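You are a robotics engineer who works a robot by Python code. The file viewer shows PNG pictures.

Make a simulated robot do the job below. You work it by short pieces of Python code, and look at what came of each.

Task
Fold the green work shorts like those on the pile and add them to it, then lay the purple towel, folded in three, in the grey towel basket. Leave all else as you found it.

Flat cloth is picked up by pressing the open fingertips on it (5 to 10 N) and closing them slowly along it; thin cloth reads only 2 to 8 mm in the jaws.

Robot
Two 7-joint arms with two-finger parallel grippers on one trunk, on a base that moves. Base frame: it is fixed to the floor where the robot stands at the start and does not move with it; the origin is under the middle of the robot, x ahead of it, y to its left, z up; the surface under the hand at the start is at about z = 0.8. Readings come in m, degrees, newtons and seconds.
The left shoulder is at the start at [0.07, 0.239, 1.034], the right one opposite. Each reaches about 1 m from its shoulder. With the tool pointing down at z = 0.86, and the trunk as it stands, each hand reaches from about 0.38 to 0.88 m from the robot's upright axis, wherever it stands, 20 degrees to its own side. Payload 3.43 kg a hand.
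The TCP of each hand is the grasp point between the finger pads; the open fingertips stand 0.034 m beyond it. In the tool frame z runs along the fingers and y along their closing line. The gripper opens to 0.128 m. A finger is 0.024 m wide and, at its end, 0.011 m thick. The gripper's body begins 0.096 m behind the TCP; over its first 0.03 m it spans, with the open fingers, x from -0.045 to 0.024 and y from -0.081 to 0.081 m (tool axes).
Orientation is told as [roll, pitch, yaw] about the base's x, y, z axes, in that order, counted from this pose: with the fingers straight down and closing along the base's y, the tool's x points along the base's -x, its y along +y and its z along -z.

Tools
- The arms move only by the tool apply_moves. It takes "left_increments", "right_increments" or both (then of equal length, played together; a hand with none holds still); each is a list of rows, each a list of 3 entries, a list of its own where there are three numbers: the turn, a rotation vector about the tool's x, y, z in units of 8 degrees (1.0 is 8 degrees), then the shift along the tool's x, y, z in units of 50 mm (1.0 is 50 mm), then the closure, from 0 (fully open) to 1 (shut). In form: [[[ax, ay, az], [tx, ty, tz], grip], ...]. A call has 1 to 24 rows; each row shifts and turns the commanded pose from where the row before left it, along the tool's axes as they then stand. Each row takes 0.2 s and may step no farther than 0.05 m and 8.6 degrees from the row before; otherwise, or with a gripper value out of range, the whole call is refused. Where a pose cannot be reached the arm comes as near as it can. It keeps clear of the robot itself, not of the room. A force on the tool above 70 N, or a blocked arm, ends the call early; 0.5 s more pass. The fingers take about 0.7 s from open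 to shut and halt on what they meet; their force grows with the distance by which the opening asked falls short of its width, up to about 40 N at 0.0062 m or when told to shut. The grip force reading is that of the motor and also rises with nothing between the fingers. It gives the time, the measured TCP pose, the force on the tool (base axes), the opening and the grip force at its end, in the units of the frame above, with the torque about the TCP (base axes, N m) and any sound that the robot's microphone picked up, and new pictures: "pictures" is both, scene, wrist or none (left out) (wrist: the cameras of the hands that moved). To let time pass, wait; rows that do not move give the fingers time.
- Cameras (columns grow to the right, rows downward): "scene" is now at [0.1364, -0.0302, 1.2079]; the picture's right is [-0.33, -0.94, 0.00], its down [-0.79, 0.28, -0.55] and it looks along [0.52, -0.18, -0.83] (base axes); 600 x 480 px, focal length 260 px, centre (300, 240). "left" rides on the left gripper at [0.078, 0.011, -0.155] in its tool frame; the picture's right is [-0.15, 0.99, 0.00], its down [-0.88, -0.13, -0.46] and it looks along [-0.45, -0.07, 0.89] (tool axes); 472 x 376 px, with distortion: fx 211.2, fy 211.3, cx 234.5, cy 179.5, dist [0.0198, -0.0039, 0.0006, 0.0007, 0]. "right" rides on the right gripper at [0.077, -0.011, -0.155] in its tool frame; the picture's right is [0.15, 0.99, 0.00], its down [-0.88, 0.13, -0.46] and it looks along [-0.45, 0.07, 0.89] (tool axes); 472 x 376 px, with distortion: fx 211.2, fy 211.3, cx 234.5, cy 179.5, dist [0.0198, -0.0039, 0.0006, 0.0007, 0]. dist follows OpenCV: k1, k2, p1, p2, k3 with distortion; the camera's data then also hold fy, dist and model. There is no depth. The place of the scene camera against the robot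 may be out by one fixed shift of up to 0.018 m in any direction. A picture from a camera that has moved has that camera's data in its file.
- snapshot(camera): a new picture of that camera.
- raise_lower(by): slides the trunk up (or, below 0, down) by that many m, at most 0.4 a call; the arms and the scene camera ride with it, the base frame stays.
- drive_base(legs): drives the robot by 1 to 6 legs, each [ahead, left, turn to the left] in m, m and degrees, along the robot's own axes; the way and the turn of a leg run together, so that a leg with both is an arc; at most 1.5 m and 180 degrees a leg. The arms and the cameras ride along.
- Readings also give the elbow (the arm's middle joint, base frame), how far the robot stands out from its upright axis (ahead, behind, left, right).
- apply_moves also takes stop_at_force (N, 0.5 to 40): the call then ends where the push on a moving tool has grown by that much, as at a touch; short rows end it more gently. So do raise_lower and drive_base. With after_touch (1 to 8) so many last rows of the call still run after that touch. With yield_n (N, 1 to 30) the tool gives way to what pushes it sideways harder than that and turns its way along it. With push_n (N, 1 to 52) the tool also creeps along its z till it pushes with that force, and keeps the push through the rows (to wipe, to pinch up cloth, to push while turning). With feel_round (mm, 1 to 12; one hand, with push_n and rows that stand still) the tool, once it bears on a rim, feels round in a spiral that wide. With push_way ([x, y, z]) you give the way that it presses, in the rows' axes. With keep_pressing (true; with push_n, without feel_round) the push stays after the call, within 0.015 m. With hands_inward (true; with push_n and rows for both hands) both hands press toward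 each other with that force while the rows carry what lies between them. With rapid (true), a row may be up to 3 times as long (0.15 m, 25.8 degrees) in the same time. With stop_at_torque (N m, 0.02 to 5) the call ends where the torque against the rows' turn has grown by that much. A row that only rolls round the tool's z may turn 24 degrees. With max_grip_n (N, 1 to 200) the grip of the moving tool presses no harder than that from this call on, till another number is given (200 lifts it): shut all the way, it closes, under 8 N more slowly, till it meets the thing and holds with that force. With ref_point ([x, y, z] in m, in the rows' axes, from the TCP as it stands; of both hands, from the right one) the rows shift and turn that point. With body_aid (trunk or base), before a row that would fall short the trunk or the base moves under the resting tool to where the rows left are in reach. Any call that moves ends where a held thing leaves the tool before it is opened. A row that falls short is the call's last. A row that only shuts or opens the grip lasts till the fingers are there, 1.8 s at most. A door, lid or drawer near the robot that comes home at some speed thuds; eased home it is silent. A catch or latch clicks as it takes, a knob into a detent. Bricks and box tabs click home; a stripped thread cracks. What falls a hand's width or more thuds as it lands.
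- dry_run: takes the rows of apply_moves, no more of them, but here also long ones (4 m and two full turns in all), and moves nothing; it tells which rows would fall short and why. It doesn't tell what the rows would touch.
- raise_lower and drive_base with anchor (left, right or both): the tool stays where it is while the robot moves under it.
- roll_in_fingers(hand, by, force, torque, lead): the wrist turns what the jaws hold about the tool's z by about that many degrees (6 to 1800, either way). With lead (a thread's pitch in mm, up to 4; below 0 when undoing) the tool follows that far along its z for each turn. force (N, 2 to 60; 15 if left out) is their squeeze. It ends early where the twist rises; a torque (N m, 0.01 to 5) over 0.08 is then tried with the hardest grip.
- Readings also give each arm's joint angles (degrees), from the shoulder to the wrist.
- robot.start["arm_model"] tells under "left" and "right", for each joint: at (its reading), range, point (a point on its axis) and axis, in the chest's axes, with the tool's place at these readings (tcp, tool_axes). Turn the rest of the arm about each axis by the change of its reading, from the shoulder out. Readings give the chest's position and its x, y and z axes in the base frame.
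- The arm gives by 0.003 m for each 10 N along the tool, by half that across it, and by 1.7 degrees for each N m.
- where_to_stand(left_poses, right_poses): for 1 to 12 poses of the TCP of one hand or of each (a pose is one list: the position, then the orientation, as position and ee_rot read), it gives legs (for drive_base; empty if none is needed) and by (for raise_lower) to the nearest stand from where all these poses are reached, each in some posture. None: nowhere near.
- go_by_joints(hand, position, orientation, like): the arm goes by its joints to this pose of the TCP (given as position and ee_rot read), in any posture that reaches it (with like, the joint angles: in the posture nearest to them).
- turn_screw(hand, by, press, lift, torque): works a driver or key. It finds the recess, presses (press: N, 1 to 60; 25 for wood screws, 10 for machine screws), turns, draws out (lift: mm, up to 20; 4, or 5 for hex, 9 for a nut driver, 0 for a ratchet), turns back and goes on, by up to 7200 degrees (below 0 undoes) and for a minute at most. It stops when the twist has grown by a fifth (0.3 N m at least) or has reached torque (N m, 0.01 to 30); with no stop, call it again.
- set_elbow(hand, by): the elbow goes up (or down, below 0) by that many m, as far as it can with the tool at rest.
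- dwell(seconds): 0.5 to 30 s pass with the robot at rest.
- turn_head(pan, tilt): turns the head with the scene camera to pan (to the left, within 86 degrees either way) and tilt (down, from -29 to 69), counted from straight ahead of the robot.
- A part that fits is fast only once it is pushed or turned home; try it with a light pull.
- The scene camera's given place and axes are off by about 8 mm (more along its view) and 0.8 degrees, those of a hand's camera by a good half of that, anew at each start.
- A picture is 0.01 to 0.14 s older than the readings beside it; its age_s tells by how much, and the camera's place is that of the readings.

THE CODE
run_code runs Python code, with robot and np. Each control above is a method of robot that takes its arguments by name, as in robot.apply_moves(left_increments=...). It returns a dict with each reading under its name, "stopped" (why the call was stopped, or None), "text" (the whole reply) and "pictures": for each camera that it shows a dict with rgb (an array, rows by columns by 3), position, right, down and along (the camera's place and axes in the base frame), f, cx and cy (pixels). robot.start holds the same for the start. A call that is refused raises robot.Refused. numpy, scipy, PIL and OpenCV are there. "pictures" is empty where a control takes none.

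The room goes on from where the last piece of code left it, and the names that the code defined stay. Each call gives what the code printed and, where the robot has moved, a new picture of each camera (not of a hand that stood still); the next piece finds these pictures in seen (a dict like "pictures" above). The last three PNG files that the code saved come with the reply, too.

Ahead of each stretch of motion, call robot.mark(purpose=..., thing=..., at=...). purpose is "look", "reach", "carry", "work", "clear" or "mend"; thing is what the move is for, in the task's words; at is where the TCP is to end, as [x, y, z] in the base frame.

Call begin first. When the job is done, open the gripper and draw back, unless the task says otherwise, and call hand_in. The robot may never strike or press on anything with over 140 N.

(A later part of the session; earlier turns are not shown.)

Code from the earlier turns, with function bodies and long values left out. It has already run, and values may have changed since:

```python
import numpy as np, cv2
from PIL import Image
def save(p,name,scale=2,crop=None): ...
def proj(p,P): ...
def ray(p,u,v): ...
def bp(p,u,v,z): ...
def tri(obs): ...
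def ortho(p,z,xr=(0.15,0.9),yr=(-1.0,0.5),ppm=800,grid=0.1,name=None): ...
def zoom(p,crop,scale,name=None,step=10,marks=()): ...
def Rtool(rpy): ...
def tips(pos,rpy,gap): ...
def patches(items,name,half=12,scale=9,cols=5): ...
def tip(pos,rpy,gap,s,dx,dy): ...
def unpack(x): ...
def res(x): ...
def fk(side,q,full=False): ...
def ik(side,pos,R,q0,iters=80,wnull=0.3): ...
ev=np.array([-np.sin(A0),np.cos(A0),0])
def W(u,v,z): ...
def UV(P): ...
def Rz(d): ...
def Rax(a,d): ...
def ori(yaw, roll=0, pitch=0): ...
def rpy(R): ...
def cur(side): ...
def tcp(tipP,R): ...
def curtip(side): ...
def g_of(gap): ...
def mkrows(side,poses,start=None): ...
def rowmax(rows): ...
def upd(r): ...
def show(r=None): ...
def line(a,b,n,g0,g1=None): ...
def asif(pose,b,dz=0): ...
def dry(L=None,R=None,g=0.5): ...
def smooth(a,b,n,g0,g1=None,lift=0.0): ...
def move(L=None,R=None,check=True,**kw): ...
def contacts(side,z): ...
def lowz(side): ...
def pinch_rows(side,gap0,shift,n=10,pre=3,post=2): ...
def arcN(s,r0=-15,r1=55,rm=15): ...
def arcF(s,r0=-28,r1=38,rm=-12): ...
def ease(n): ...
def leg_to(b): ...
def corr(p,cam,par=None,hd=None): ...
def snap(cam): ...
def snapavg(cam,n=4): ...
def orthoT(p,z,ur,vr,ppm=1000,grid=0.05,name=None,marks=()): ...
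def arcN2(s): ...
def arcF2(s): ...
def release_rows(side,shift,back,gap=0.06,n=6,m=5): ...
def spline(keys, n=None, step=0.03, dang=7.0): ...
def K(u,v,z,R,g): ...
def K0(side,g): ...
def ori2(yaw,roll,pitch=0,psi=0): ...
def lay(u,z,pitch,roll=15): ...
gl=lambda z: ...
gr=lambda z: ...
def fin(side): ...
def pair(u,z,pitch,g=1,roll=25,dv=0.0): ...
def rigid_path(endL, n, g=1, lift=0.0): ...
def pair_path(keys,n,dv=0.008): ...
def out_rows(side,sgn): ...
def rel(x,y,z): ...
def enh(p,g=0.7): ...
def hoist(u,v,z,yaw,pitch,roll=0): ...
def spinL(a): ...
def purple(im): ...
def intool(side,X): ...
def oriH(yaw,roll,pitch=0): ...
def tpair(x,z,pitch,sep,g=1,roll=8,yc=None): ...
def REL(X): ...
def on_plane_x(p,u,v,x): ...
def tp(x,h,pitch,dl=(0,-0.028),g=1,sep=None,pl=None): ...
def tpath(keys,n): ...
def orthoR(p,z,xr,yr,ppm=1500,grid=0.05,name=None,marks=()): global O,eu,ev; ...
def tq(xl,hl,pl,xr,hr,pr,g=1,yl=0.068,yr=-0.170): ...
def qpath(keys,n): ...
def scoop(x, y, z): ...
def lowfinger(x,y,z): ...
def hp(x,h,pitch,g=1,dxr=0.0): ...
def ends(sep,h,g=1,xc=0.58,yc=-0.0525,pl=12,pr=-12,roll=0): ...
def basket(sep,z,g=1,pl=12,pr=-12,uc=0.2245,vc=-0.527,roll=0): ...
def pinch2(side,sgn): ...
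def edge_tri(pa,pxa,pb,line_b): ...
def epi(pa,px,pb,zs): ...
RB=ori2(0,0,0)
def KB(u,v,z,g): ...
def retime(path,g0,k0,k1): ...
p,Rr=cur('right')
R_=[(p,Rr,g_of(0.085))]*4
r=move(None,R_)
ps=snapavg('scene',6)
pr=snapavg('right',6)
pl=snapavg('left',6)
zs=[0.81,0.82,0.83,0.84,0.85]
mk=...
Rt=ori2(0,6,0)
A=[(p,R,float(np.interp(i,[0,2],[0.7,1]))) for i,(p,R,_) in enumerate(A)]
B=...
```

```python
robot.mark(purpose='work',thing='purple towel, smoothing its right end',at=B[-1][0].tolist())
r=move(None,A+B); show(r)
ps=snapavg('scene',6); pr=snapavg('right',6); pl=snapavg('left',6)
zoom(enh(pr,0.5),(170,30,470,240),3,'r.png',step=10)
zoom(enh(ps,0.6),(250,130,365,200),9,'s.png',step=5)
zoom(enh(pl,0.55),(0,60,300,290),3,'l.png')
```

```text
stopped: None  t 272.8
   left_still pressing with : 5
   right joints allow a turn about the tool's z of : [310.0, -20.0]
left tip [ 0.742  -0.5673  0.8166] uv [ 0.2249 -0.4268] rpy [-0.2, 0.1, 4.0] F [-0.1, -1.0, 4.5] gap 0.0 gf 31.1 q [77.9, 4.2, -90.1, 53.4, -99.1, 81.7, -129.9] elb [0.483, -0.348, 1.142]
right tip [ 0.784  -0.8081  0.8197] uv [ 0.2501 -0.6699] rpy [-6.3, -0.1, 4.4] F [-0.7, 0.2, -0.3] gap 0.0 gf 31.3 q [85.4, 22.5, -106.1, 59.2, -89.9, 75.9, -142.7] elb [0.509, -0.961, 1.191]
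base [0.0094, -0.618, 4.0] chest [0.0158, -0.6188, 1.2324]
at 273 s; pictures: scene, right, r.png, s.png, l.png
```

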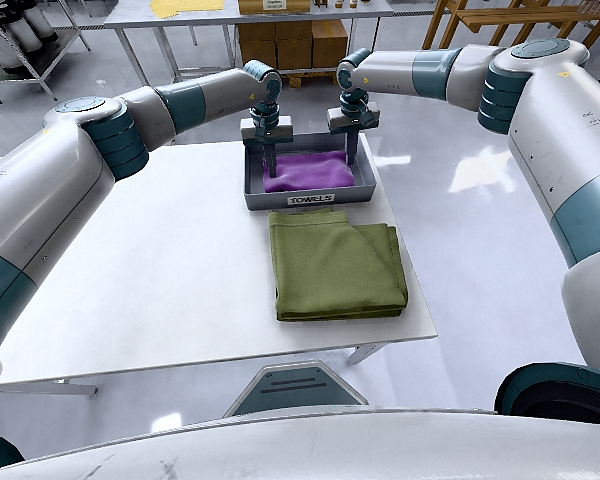

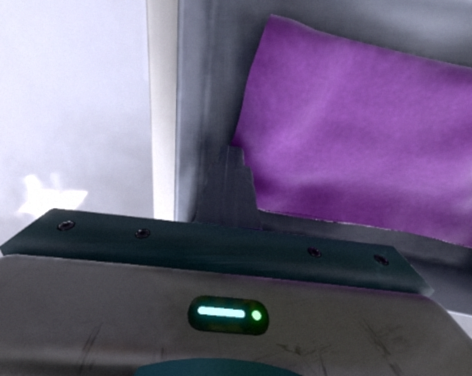

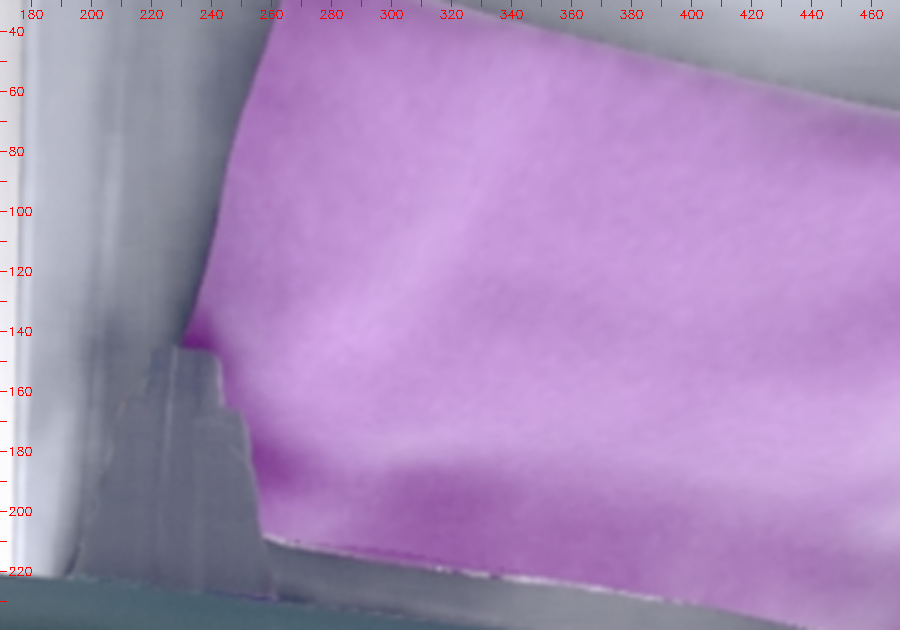

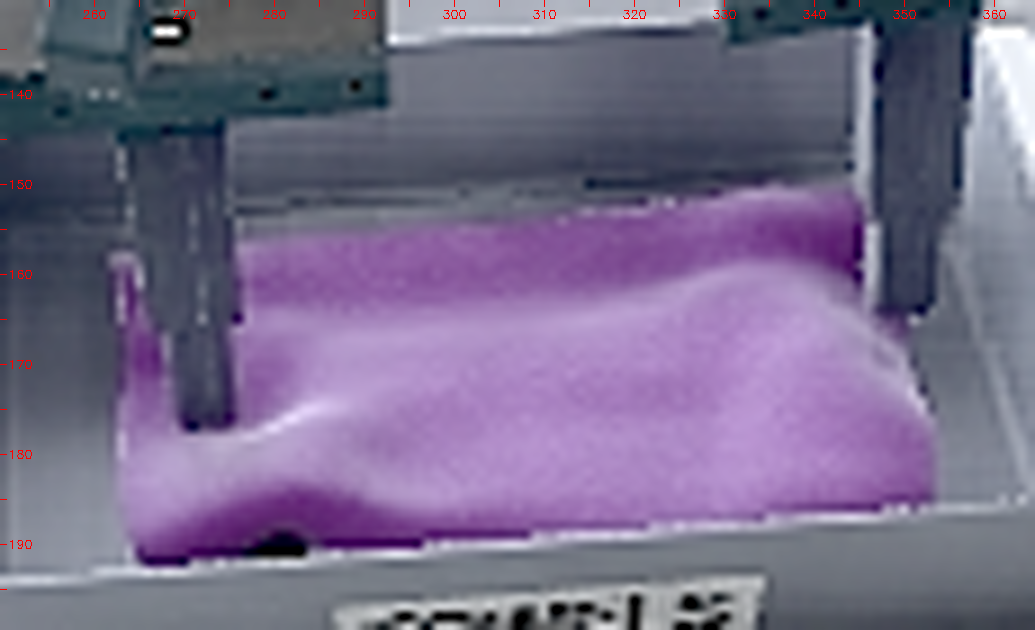

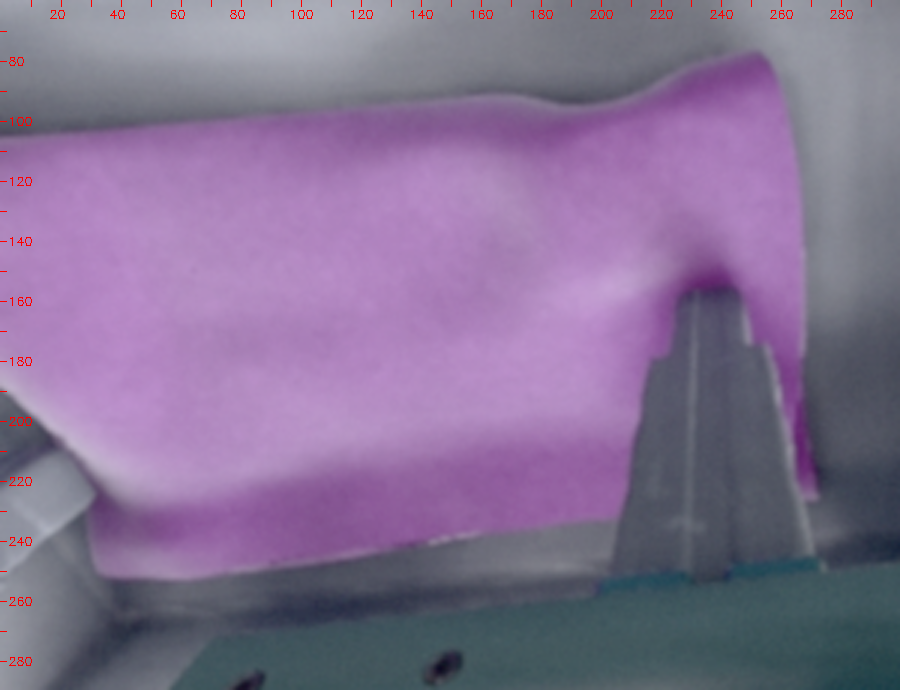

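```python
L=spline([K0('left',1),KB(0.225,-0.427,0.84,1),KB(0.225,-0.425,0.885,1)],5)
R_=spline([K0('right',1),K(0.25,-0.669,0.84,ori2(0,-5,0),1),K(0.245,-0.660,0.885,ori2(0,-2,0),1)],5)
robot.mark(purpose='clear',thing='purple towel in the basket',at=R_[-1][0].tolist())
r=move(L,R_); show(r)
ps=snapavg('scene',6); pr=snapavg('right',6); pl=snapavg('left',6)
zoom(enh(ps,0.7),(235,125,385,215),7,'s.png',step=10)
Image.fromarray(np.vstack([orthoT(enh(p,0.6),0.82,(0.10,0.36),(-0.72,-0.33),2000,grid=0.02) for p in(pl,pr)])).save('o.png')
```

```text
stopped: None  t 274.2
   left joints allow a turn about the tool's z of : [40.0, -300.0]
   right joints allow a turn about the tool's z of : [320.0, -30.0]
left tip [ 0.7422 -0.5651  0.8832] uv [ 0.2252 -0.4246] rpy [-0.2, 0.1, 4.1] F [0.2, -0.2, 0.4] gap 0.0 gf 31.0 q [82.8, 5.9, -88.5, 57.7, -96.6, 86.5, -127.8] elb [0.488, -0.335, 1.18]
right tip [ 0.7786 -0.7982  0.8849] uv [ 0.2453 -0.6596] rpy [-2.2, 0.0, 3.8] F [0.1, -0.4, -1.3] gap 0.0 gf 31.1 q [89.9, 25.8, -102.9, 64.5, -86.5, 79.4, -141.5] elb [0.504, -0.984, 1.225]
base [0.0094, -0.618, 4.0] chest [0.0161, -0.6186, 1.2323]
at 274 s; pictures: scene, right, left, s.png, o.png
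```

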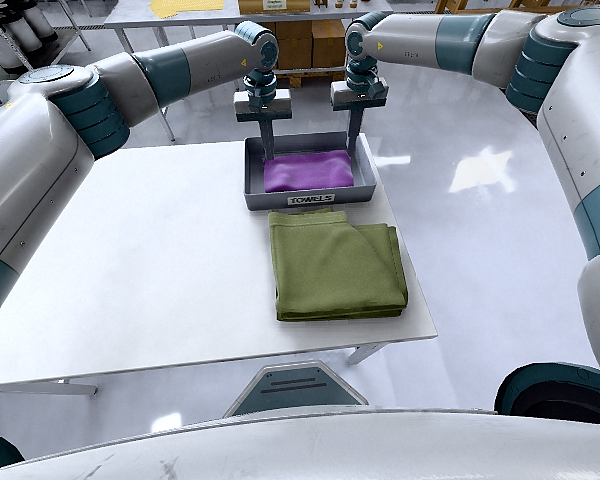

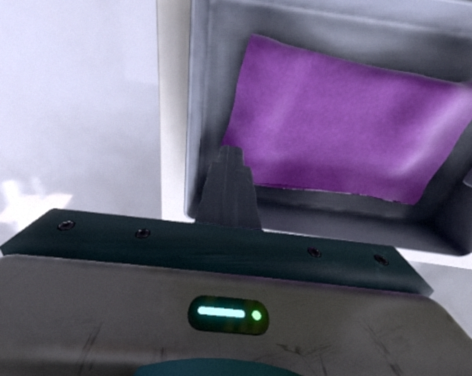

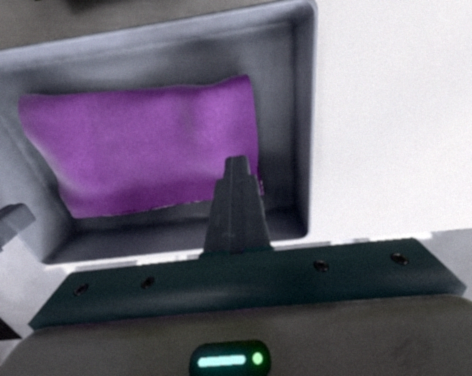

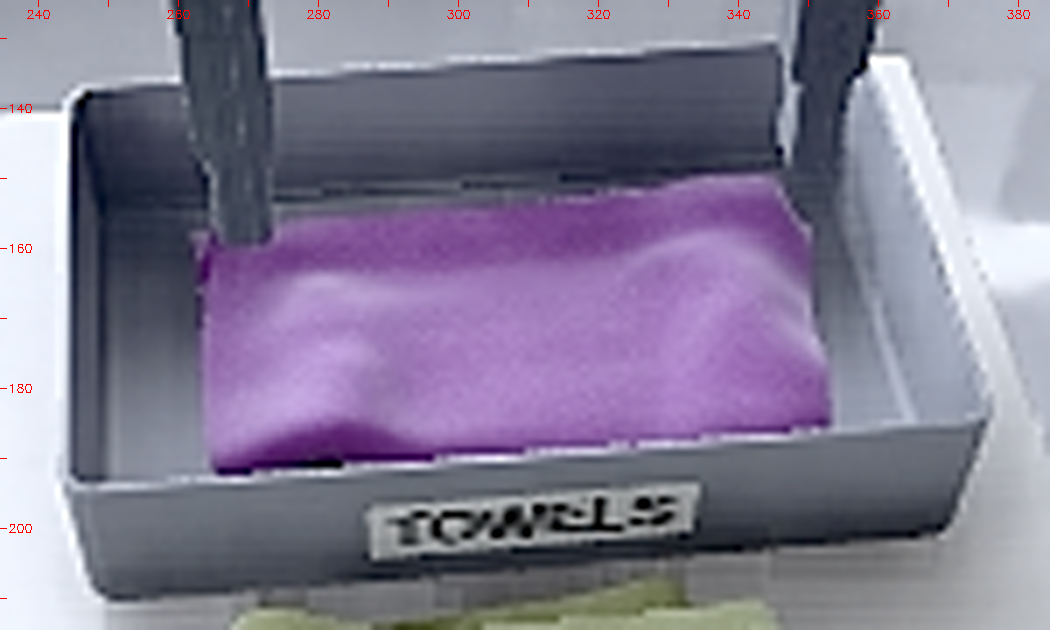

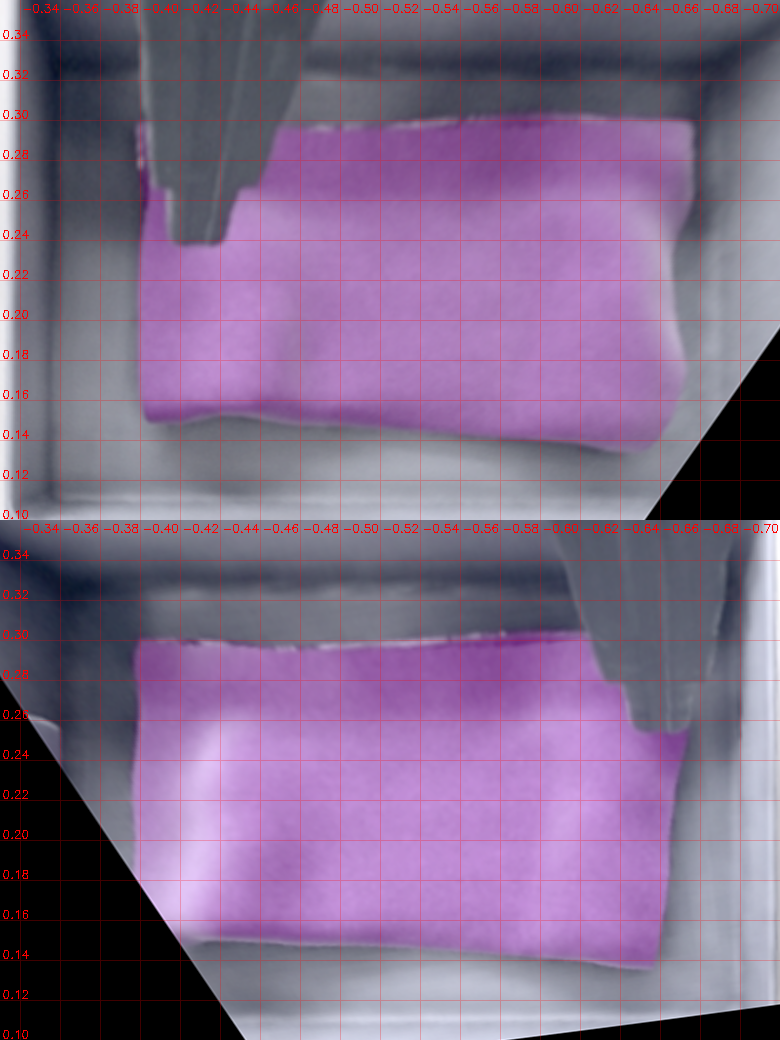

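```python
print([np.round(UV(bp(ps,x,y,z)),3).tolist() for x,y,z in[(295,189,0.825),(282,185,0.845),(266,191,0.825),(328,172,0.828),(337,165,0.838)]])
RL=ori2(0,-10,0);RR=ori2(0,10,0)
LA=spline([K0('left',1),K(0.190,-0.468,0.862,ori2(0,-8,0),1),K(0.176,-0.483,0.836,RL,1),K(0.175,-0.482,0.821,RL,1)],7)
RA=spline([K0('right',1),K(0.215,-0.604,0.862,ori2(0,8,0),1),K(0.203,-0.587,0.836,RR,1),K(0.202,-0.588,0.821,RR,1)],7)
LB=spline([LA[-1],K(0.175,-0.452,0.819,ori2(0,-3,0),1),K(0.175,-0.42,0.8185,ori2(0,2,0),1),K(0.175,-0.392,0.8185,ori2(0,5,0),1)],13)
RB_=spline([RA[-1],K(0.202,-0.613,0.819,ori2(0,3,0),1),K(0.202,-0.64,0.8185,ori2(0,-2,0),1),K(0.202,-0.667,0.8185,ori2(0,-5,0),1)],13)
def side(k,s,d): return UV(k[0]-k[1][:,2]*d+k[1][:,1]*0.066*s)[1]
print([round(min(side(a,-1,d)-side(b,1,d) for d in(0.096,0.16)),3) for a,b in zip(LA+LB,RA+RB_)])
```

```text
[[0.149, -0.487, 0.825], [0.15, -0.451, 0.845], [0.15, -0.404, 0.825], [0.204, -0.592, 0.828], [0.22, -0.621, 0.838]]
[np.float64(0.085), np.float64(0.068), np.float64(0.052), np.float64(0.038), np.float64(0.022), np.float64(0.019), np.float64(0.021), np.float64(0.023), np.float64(0.026), np.float64(0.03), np.float64(0.036), np.float64(0.042), np.float64(0.052), np.float64(0.063), np.float64(0.071), np.float64(0.08), np.float64(0.089), np.float64(0.097), np.float64(0.104), np.float64(0.11)]
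at 274 s; pictures: none, as the robot has not moved
```

```python
LC=spline([LB[-1],K(0.178,-0.391,0.842,ori2(0,4,0),1),K(0.18,-0.398,0.89,ori2(0,1,0),1)],4)
RC=spline([RB_[-1],K(0.202,-0.668,0.842,ori2(0,-4,0),1),K(0.20,-0.661,0.89,ori2(0,-1,0),1)],4)
robot.mark(purpose='work',thing='purple towel, smoothing it in the basket',at=LB[-1][0].tolist())
r=move(LA+LB+LC,RA+RB_+RC); show(r)
ps=snapavg('scene',6); pr=snapavg('right',6); pl=snapavg('left',6)
zoom(enh(ps,0.7),(235,125,385,215),7,'s.png',step=10)
Image.fromarray(np.vstack([orthoT(enh(p,0.6),0.82,(0.10,0.36),(-0.72,-0.33),2000,grid=0.02) for p in(pl,pr)])).save('o.png')
```

```text
stopped: None  t 279.4
   left joints allow a turn about the tool's z of : [50.0, -300.0]
   right joints allow a turn about the tool's z of : [310.0, -30.0]
left tip [ 0.6955 -0.541   0.8908] uv [ 0.1803 -0.3972] rpy [1.4, 0.0, 3.6] F [0.2, 0.3, -0.1] gap 0.0 gf 30.5 q [83.6, 13.0, -89.7, 73.9, -96.6, 88.2, -119.1] elb [0.481, -0.282, 1.184]
right tip [ 0.733  -0.8026  0.8902] uv [ 0.1996 -0.6608] rpy [-1.0, 0.0, 4.1] F [-0.3, -0.7, -1.3] gap 0.0 gf 31.0 q [92.0, 31.8, -104.7, 78.2, -86.4, 77.6, -134.5] elb [0.488, -1.026, 1.237]
base [0.0094, -0.618, 4.0] chest [0.0159, -0.6186, 1.2314]
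at 279 s; pictures: scene, right, left, s.png, o.png
```

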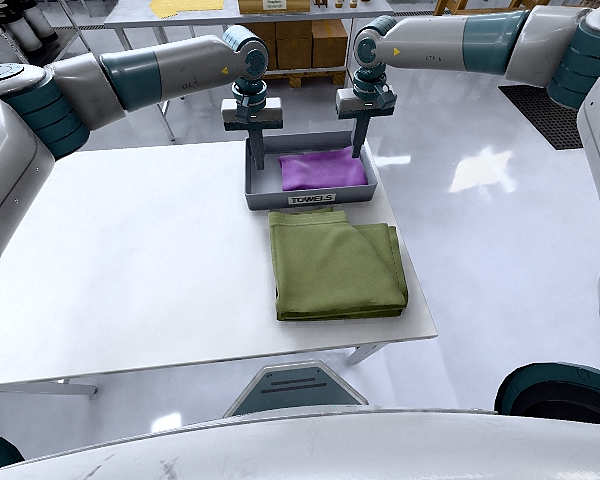

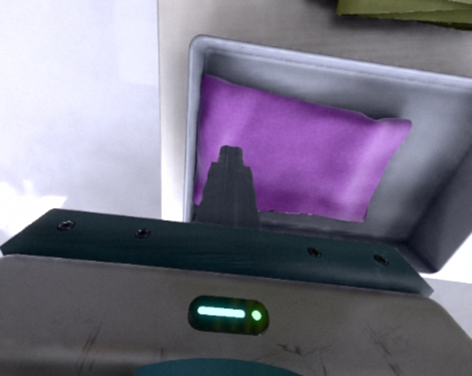

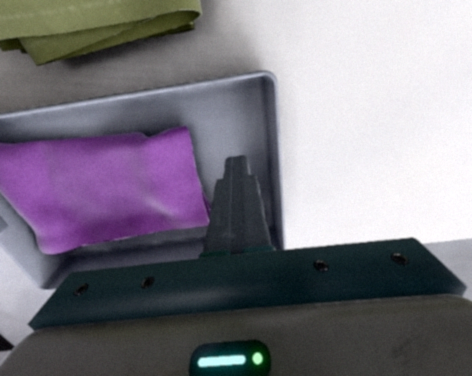

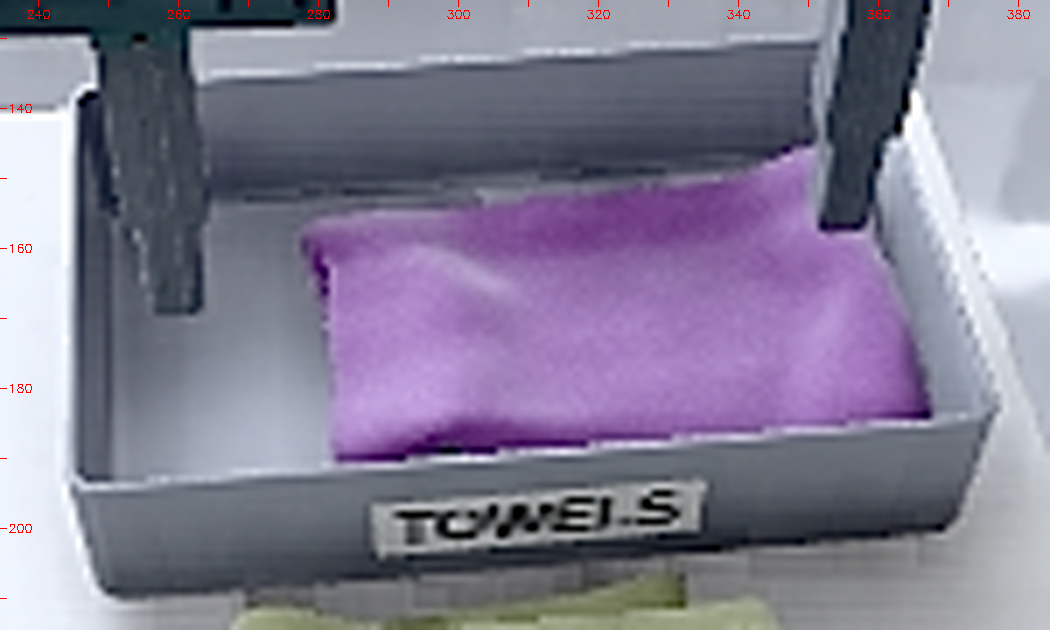

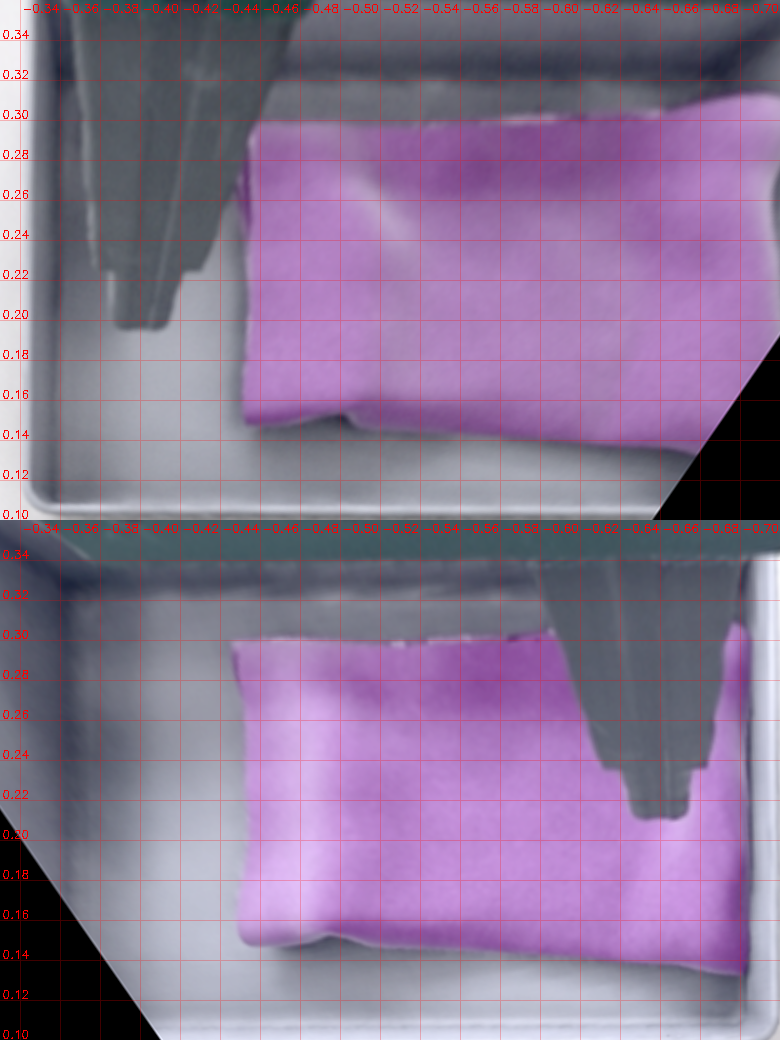

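```python
zoom(enh(pr,0.55),(180,50,430,240),4,'r.png',step=10)
zoom(enh(pl,0.55),(0,100,260,275),4,'l.png',step=10)
zoom(enh(ps,0.6),(325,130,385,195),14,'s.png',step=5)
for n,o in [('NL',[(pl,187,127),(pr,411,122)]),('FL',[(pl,209,223),(pr,364,221)]),('FR',[(pl,45,254),(pr,197,218)])]:
    X_,e=tri(o);print(n,UV(X_),e)
```

```text
NL [ 0.1495 -0.4517  0.8202] [array([-0., -0.]), array([-0.,  0.])]
FL [ 0.2899 -0.4532  0.8297] [array([0.2, 1. ]), array([-0.1, -1.1])]
FR [ 0.2973 -0.6921  0.8504] [array([-0.2,  6.4]), array([ 0.9, -6.6])]
at 279 s; pictures: r.png, l.png, s.png
```

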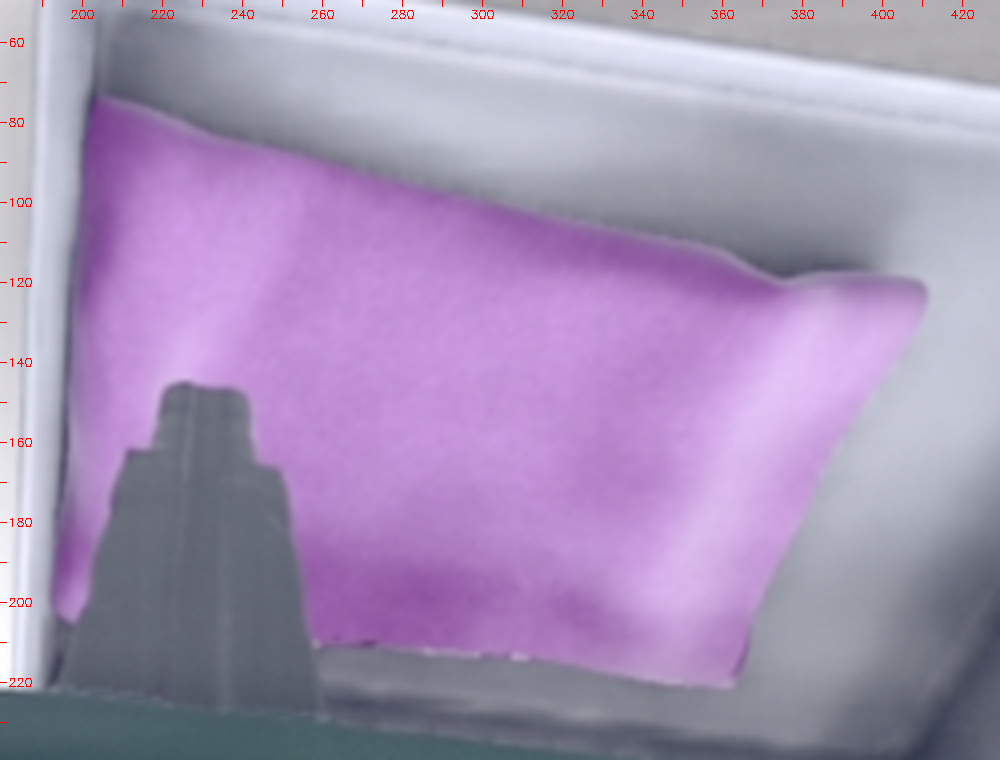

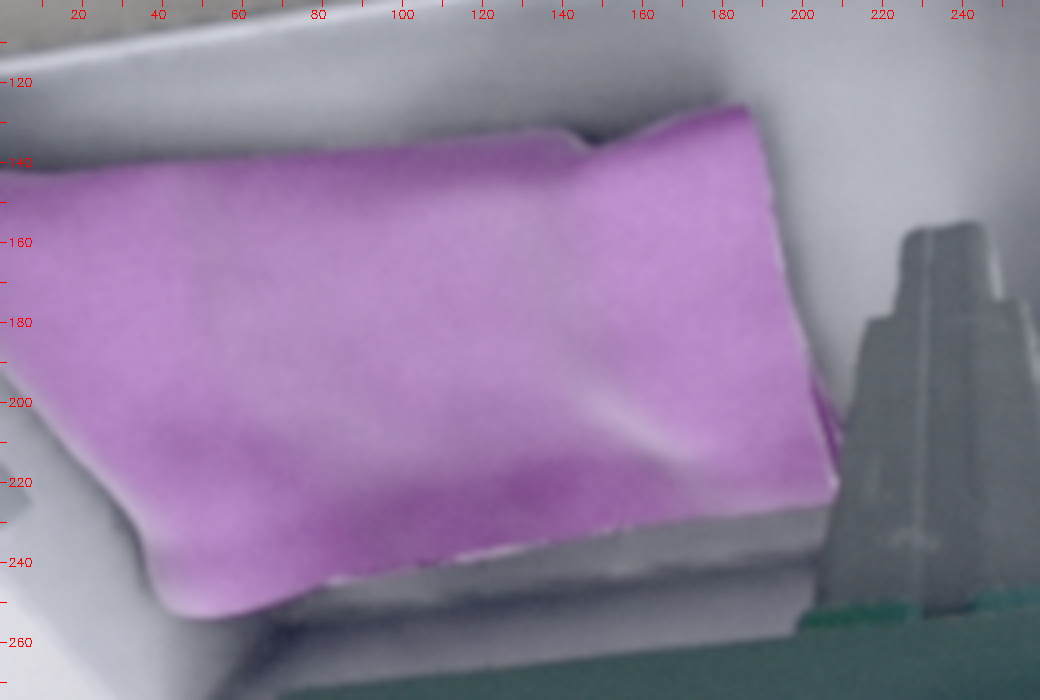

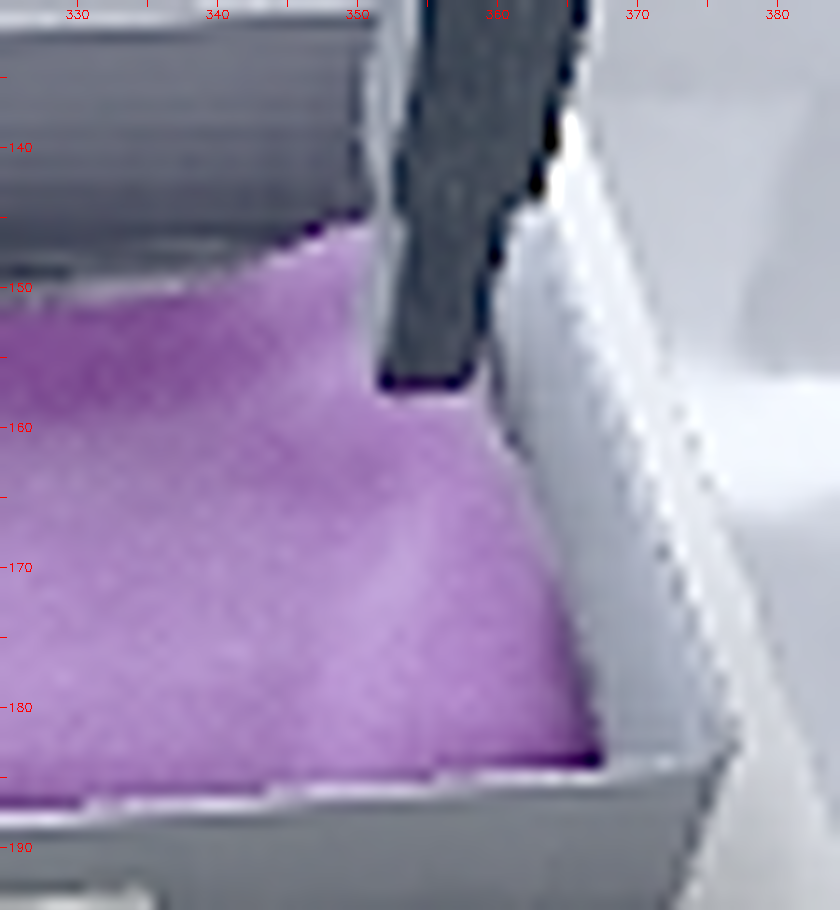

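```python
L=spline([K0('left',1),KB(0.205,-0.452,0.866,1),KB(0.213,-0.468,0.84,1),KB(0.213,-0.467,0.8195,1)],7)
robot.mark(purpose='mend',thing='purple towel, slid against the basket wall',at=tcp(W(0.213,-0.413,0.817),RB).tolist())
r=move(L,None); show(r)
p,Rl=cur('left')
L=[(p,Rl,1)]*2+[(p+ev*0.054*e,Rl,1) for e in ease(9)]
r=move(L,None,push_n=5); show(r)
ps=snapavg('scene',6); pr=snapavg('right',6); pl=snapavg('left',6)
zoom(enh(ps,0.7),(235,125,385,215),7,'s.png',step=10)
Image.fromarray(np.vstack([orthoT(enh(p,0.6),0.82,(0.10,0.36),(-0.72,-0.33),2000,grid=0.02) for p in(pl,pr)])).save('o.png')
```

```text
stopped: None  t 281.3
   left joints allow a turn about the tool's z of : [40.0, -300.0]
left tip [ 0.7332 -0.6089  0.8196] uv [ 0.2132 -0.4676] rpy [0.0, 0.1, 4.1] F [-0.3, 0.0, 1.3] gap 0.0 gf 31.1 q [78.4, 0.1, -91.2, 51.9, -98.5, 81.9, -127.1] elb [0.485, -0.379, 1.145]
right tip [ 0.7333 -0.8029  0.8902] uv [ 0.1998 -0.6612] rpy [-1.0, 0.0, 4.1] F [0.0, -1.2, -0.7] gap 0.0 gf 31.2 q [92.0, 31.8, -104.7, 78.2, -86.4, 77.6, -134.5] elb [0.488, -1.026, 1.237]
base [0.0094, -0.618, 4.0] chest [0.0161, -0.6191, 1.2315]
stopped: None  t 284.0
   left joints allow a turn about the tool's z of : [40.0, -320.0]
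left tip [ 0.7294 -0.5555  0.8157] uv [ 0.2131 -0.4141] rpy [-0.2, 0.0, 4.1] F [0.3, -1.7, 5.4] gap 0.0 gf 31.2 q [78.2, 7.4, -91.4, 59.3, -98.7, 81.2, -127.0] elb [0.481, -0.325, 1.144]
right tip [ 0.7331 -0.803   0.8902] uv [ 0.1996 -0.6613] rpy [-0.9, 0.0, 4.1] F [-0.2, -0.6, -1.0] gap 0.0 gf 31.4 q [92.0, 31.8, -104.7, 78.0, -86.3, 77.6, -134.6] elb [0.488, -1.026, 1.237]
base [0.0094, -0.618, 4.0] chest [0.0155, -0.6189, 1.2315]
at 284 s; pictures: scene, left, s.png, o.png
```

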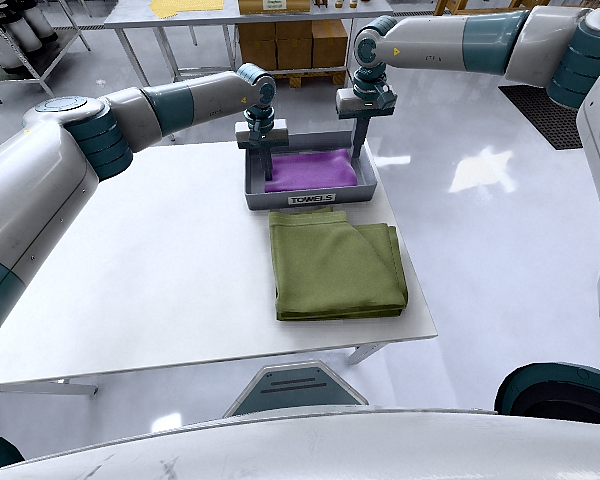

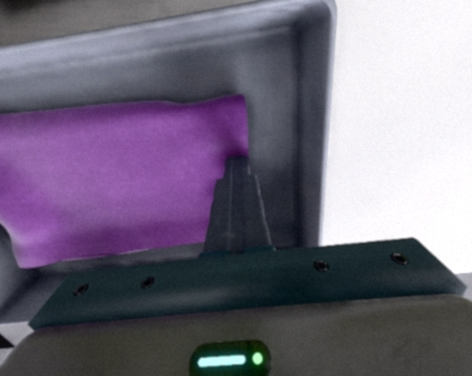

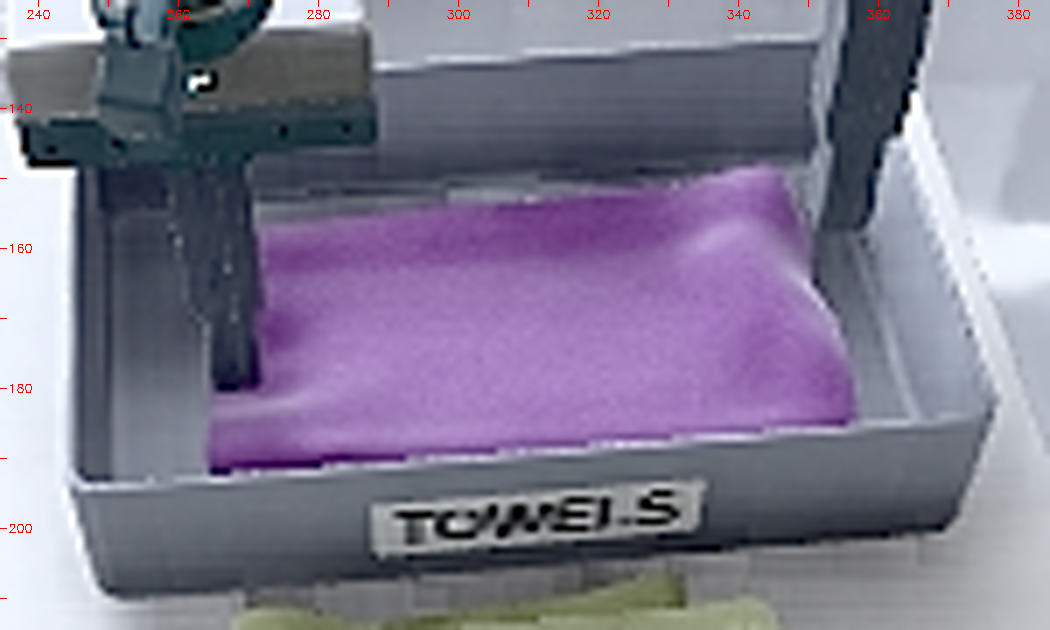

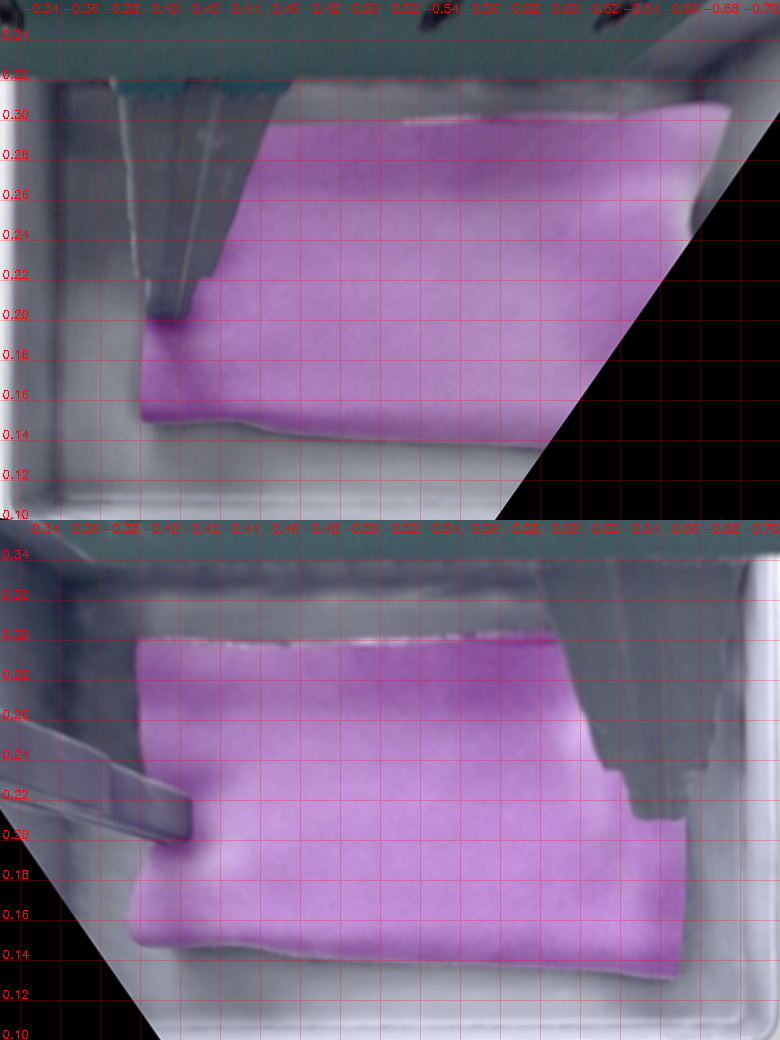

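```python
zoom(enh(pr,0.55),(180,50,470,240),3,'r.png',step=10)
zoom(enh(pl,0.55),(0,170,120,285),7,'l.png',step=10)
zoom(enh(ps,0.6),(315,135,375,195),14,'s.png',step=5,marks=[proj(ps,W(0.255,-0.64,z)) for z in(0.81,0.82,0.83,0.84,0.85)]+[proj(ps,W(0.255,-0.55,z)) for z in(0.81,0.82,0.83,0.84,0.85)])
```

```text
at 284 s; pictures: r.png, l.png, s.png
```

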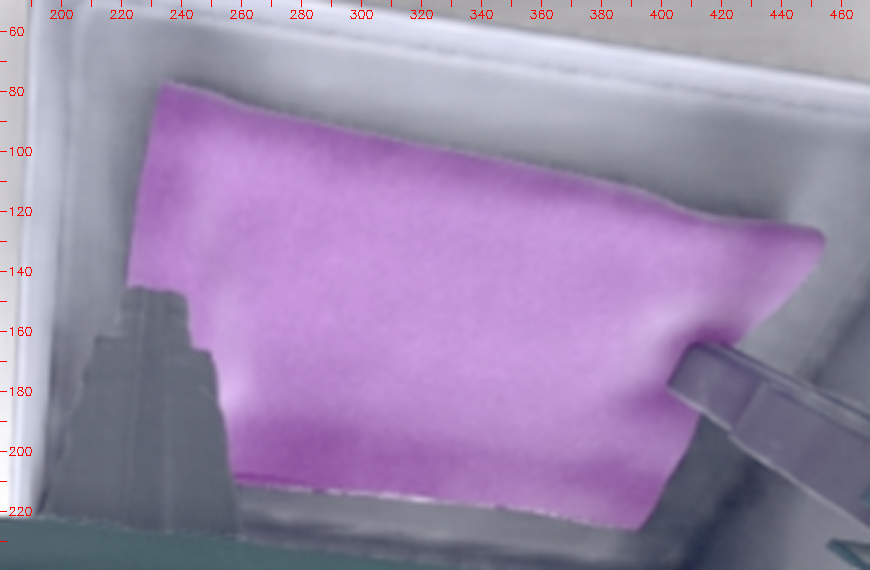

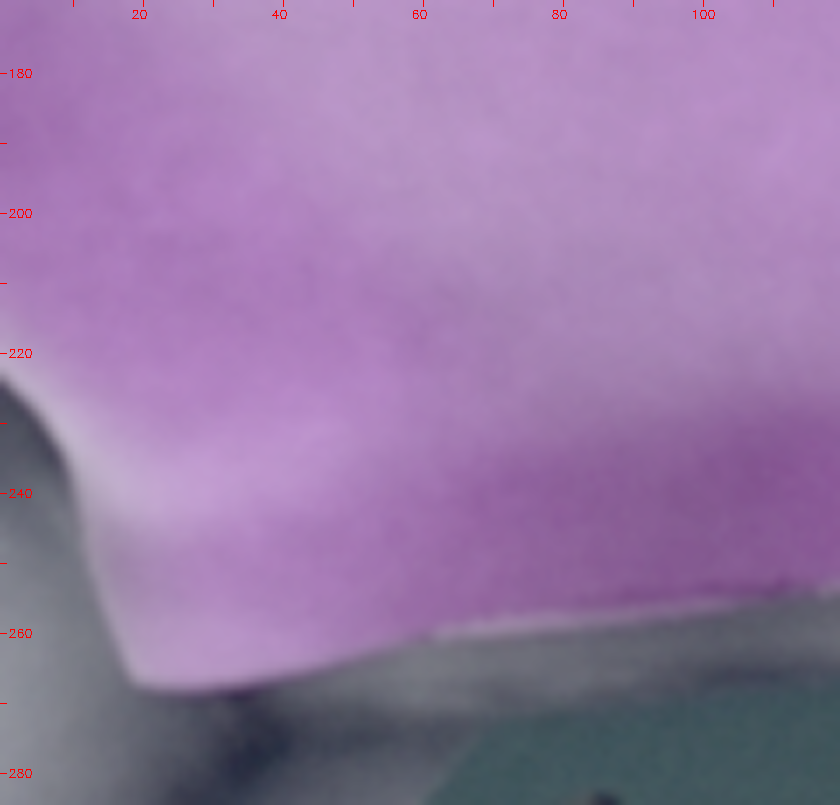

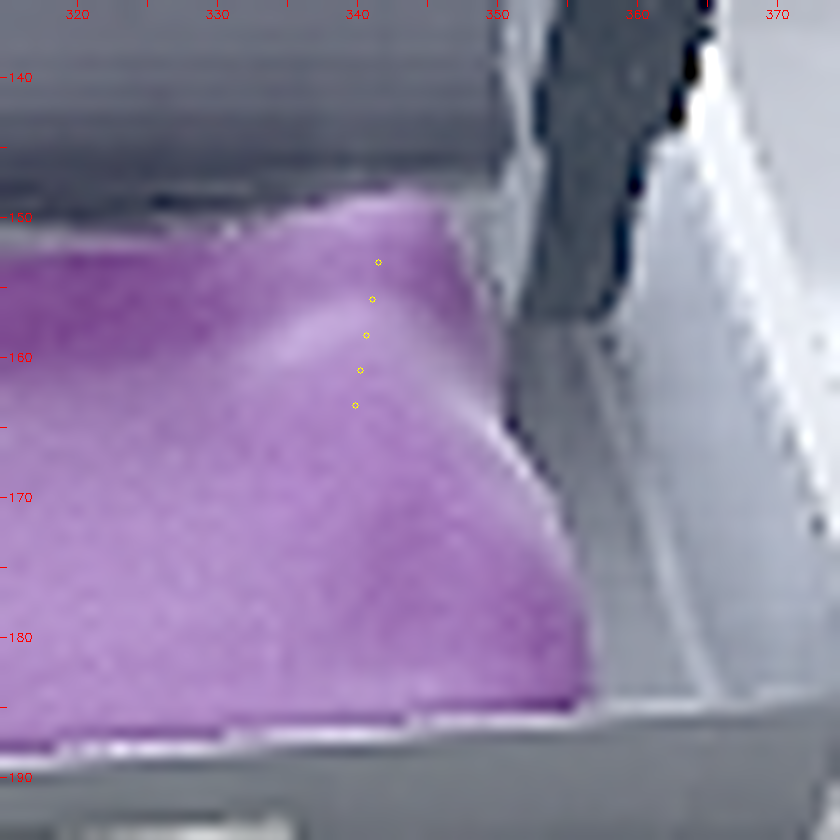

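```python
L=spline([K0('left',1),KB(0.213,-0.414,0.85,1),KB(0.205,-0.41,0.91,1),KB(0.15,-0.385,0.985,0),KB(0.06,-0.36,1.02,0)],13)
R_=spline([K0('right',1),KB(0.195,-0.665,0.93,1),KB(0.15,-0.71,0.99,0),KB(0.06,-0.78,1.02,0)],13)
L=[(p,R,float(np.interp(i,[5,10],[1,0]))) for i,(p,R,_) in enumerate(L)]
R_=[(p,R,float(np.interp(i,[4,10],[1,0]))) for i,(p,R,_) in enumerate(R_)]
robot.mark(purpose='clear',thing='purple towel in the basket',at=L[-1][0].tolist())
r=move(L,R_); show(r)
ps=snapavg('scene',6); pr=snapavg('right',6); pl=snapavg('left',6)
zoom(enh(ps,0.8),(225,115,445,335),4,'s.png',step=10)
Image.fromarray(np.hstack([zoom(enh(pl,0.7),(0,0,472,376),2),zoom(enh(pr,0.7),(0,0,472,376),2)])).save('o.png')
```

```text
stopped: None  t 287.1
   left joints allow a turn about the tool's z of : [70.0, -270.0]
   right joints allow a turn about the tool's z of : [300.0, -40.0]
left tip [ 0.572  -0.5117  1.0188] uv [ 0.0591 -0.3595] rpy [0.1, -0.2, 4.2] F [0.3, 0.0, 0.5] gap 0.1276 gf 0.2 q [92.3, 25.3, -83.8, 104.8, -86.6, 96.4, -99.8] elb [0.454, -0.195, 1.252]
right tip [ 0.6022 -0.9305  1.0197] uv [ 0.0602 -0.7794] rpy [-0.2, -0.2, 4.1] F [0.3, -0.5, -0.5] gap 0.1279 gf 0.0 q [105.3, 57.4, -101.5, 107.6, -82.2, 88.8, -131.0] elb [0.368, -1.179, 1.294]
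base [0.0094, -0.618, 4.0] chest [0.0149, -0.6189, 1.2323]
at 287 s; pictures: scene, right, left, s.png, o.png
```

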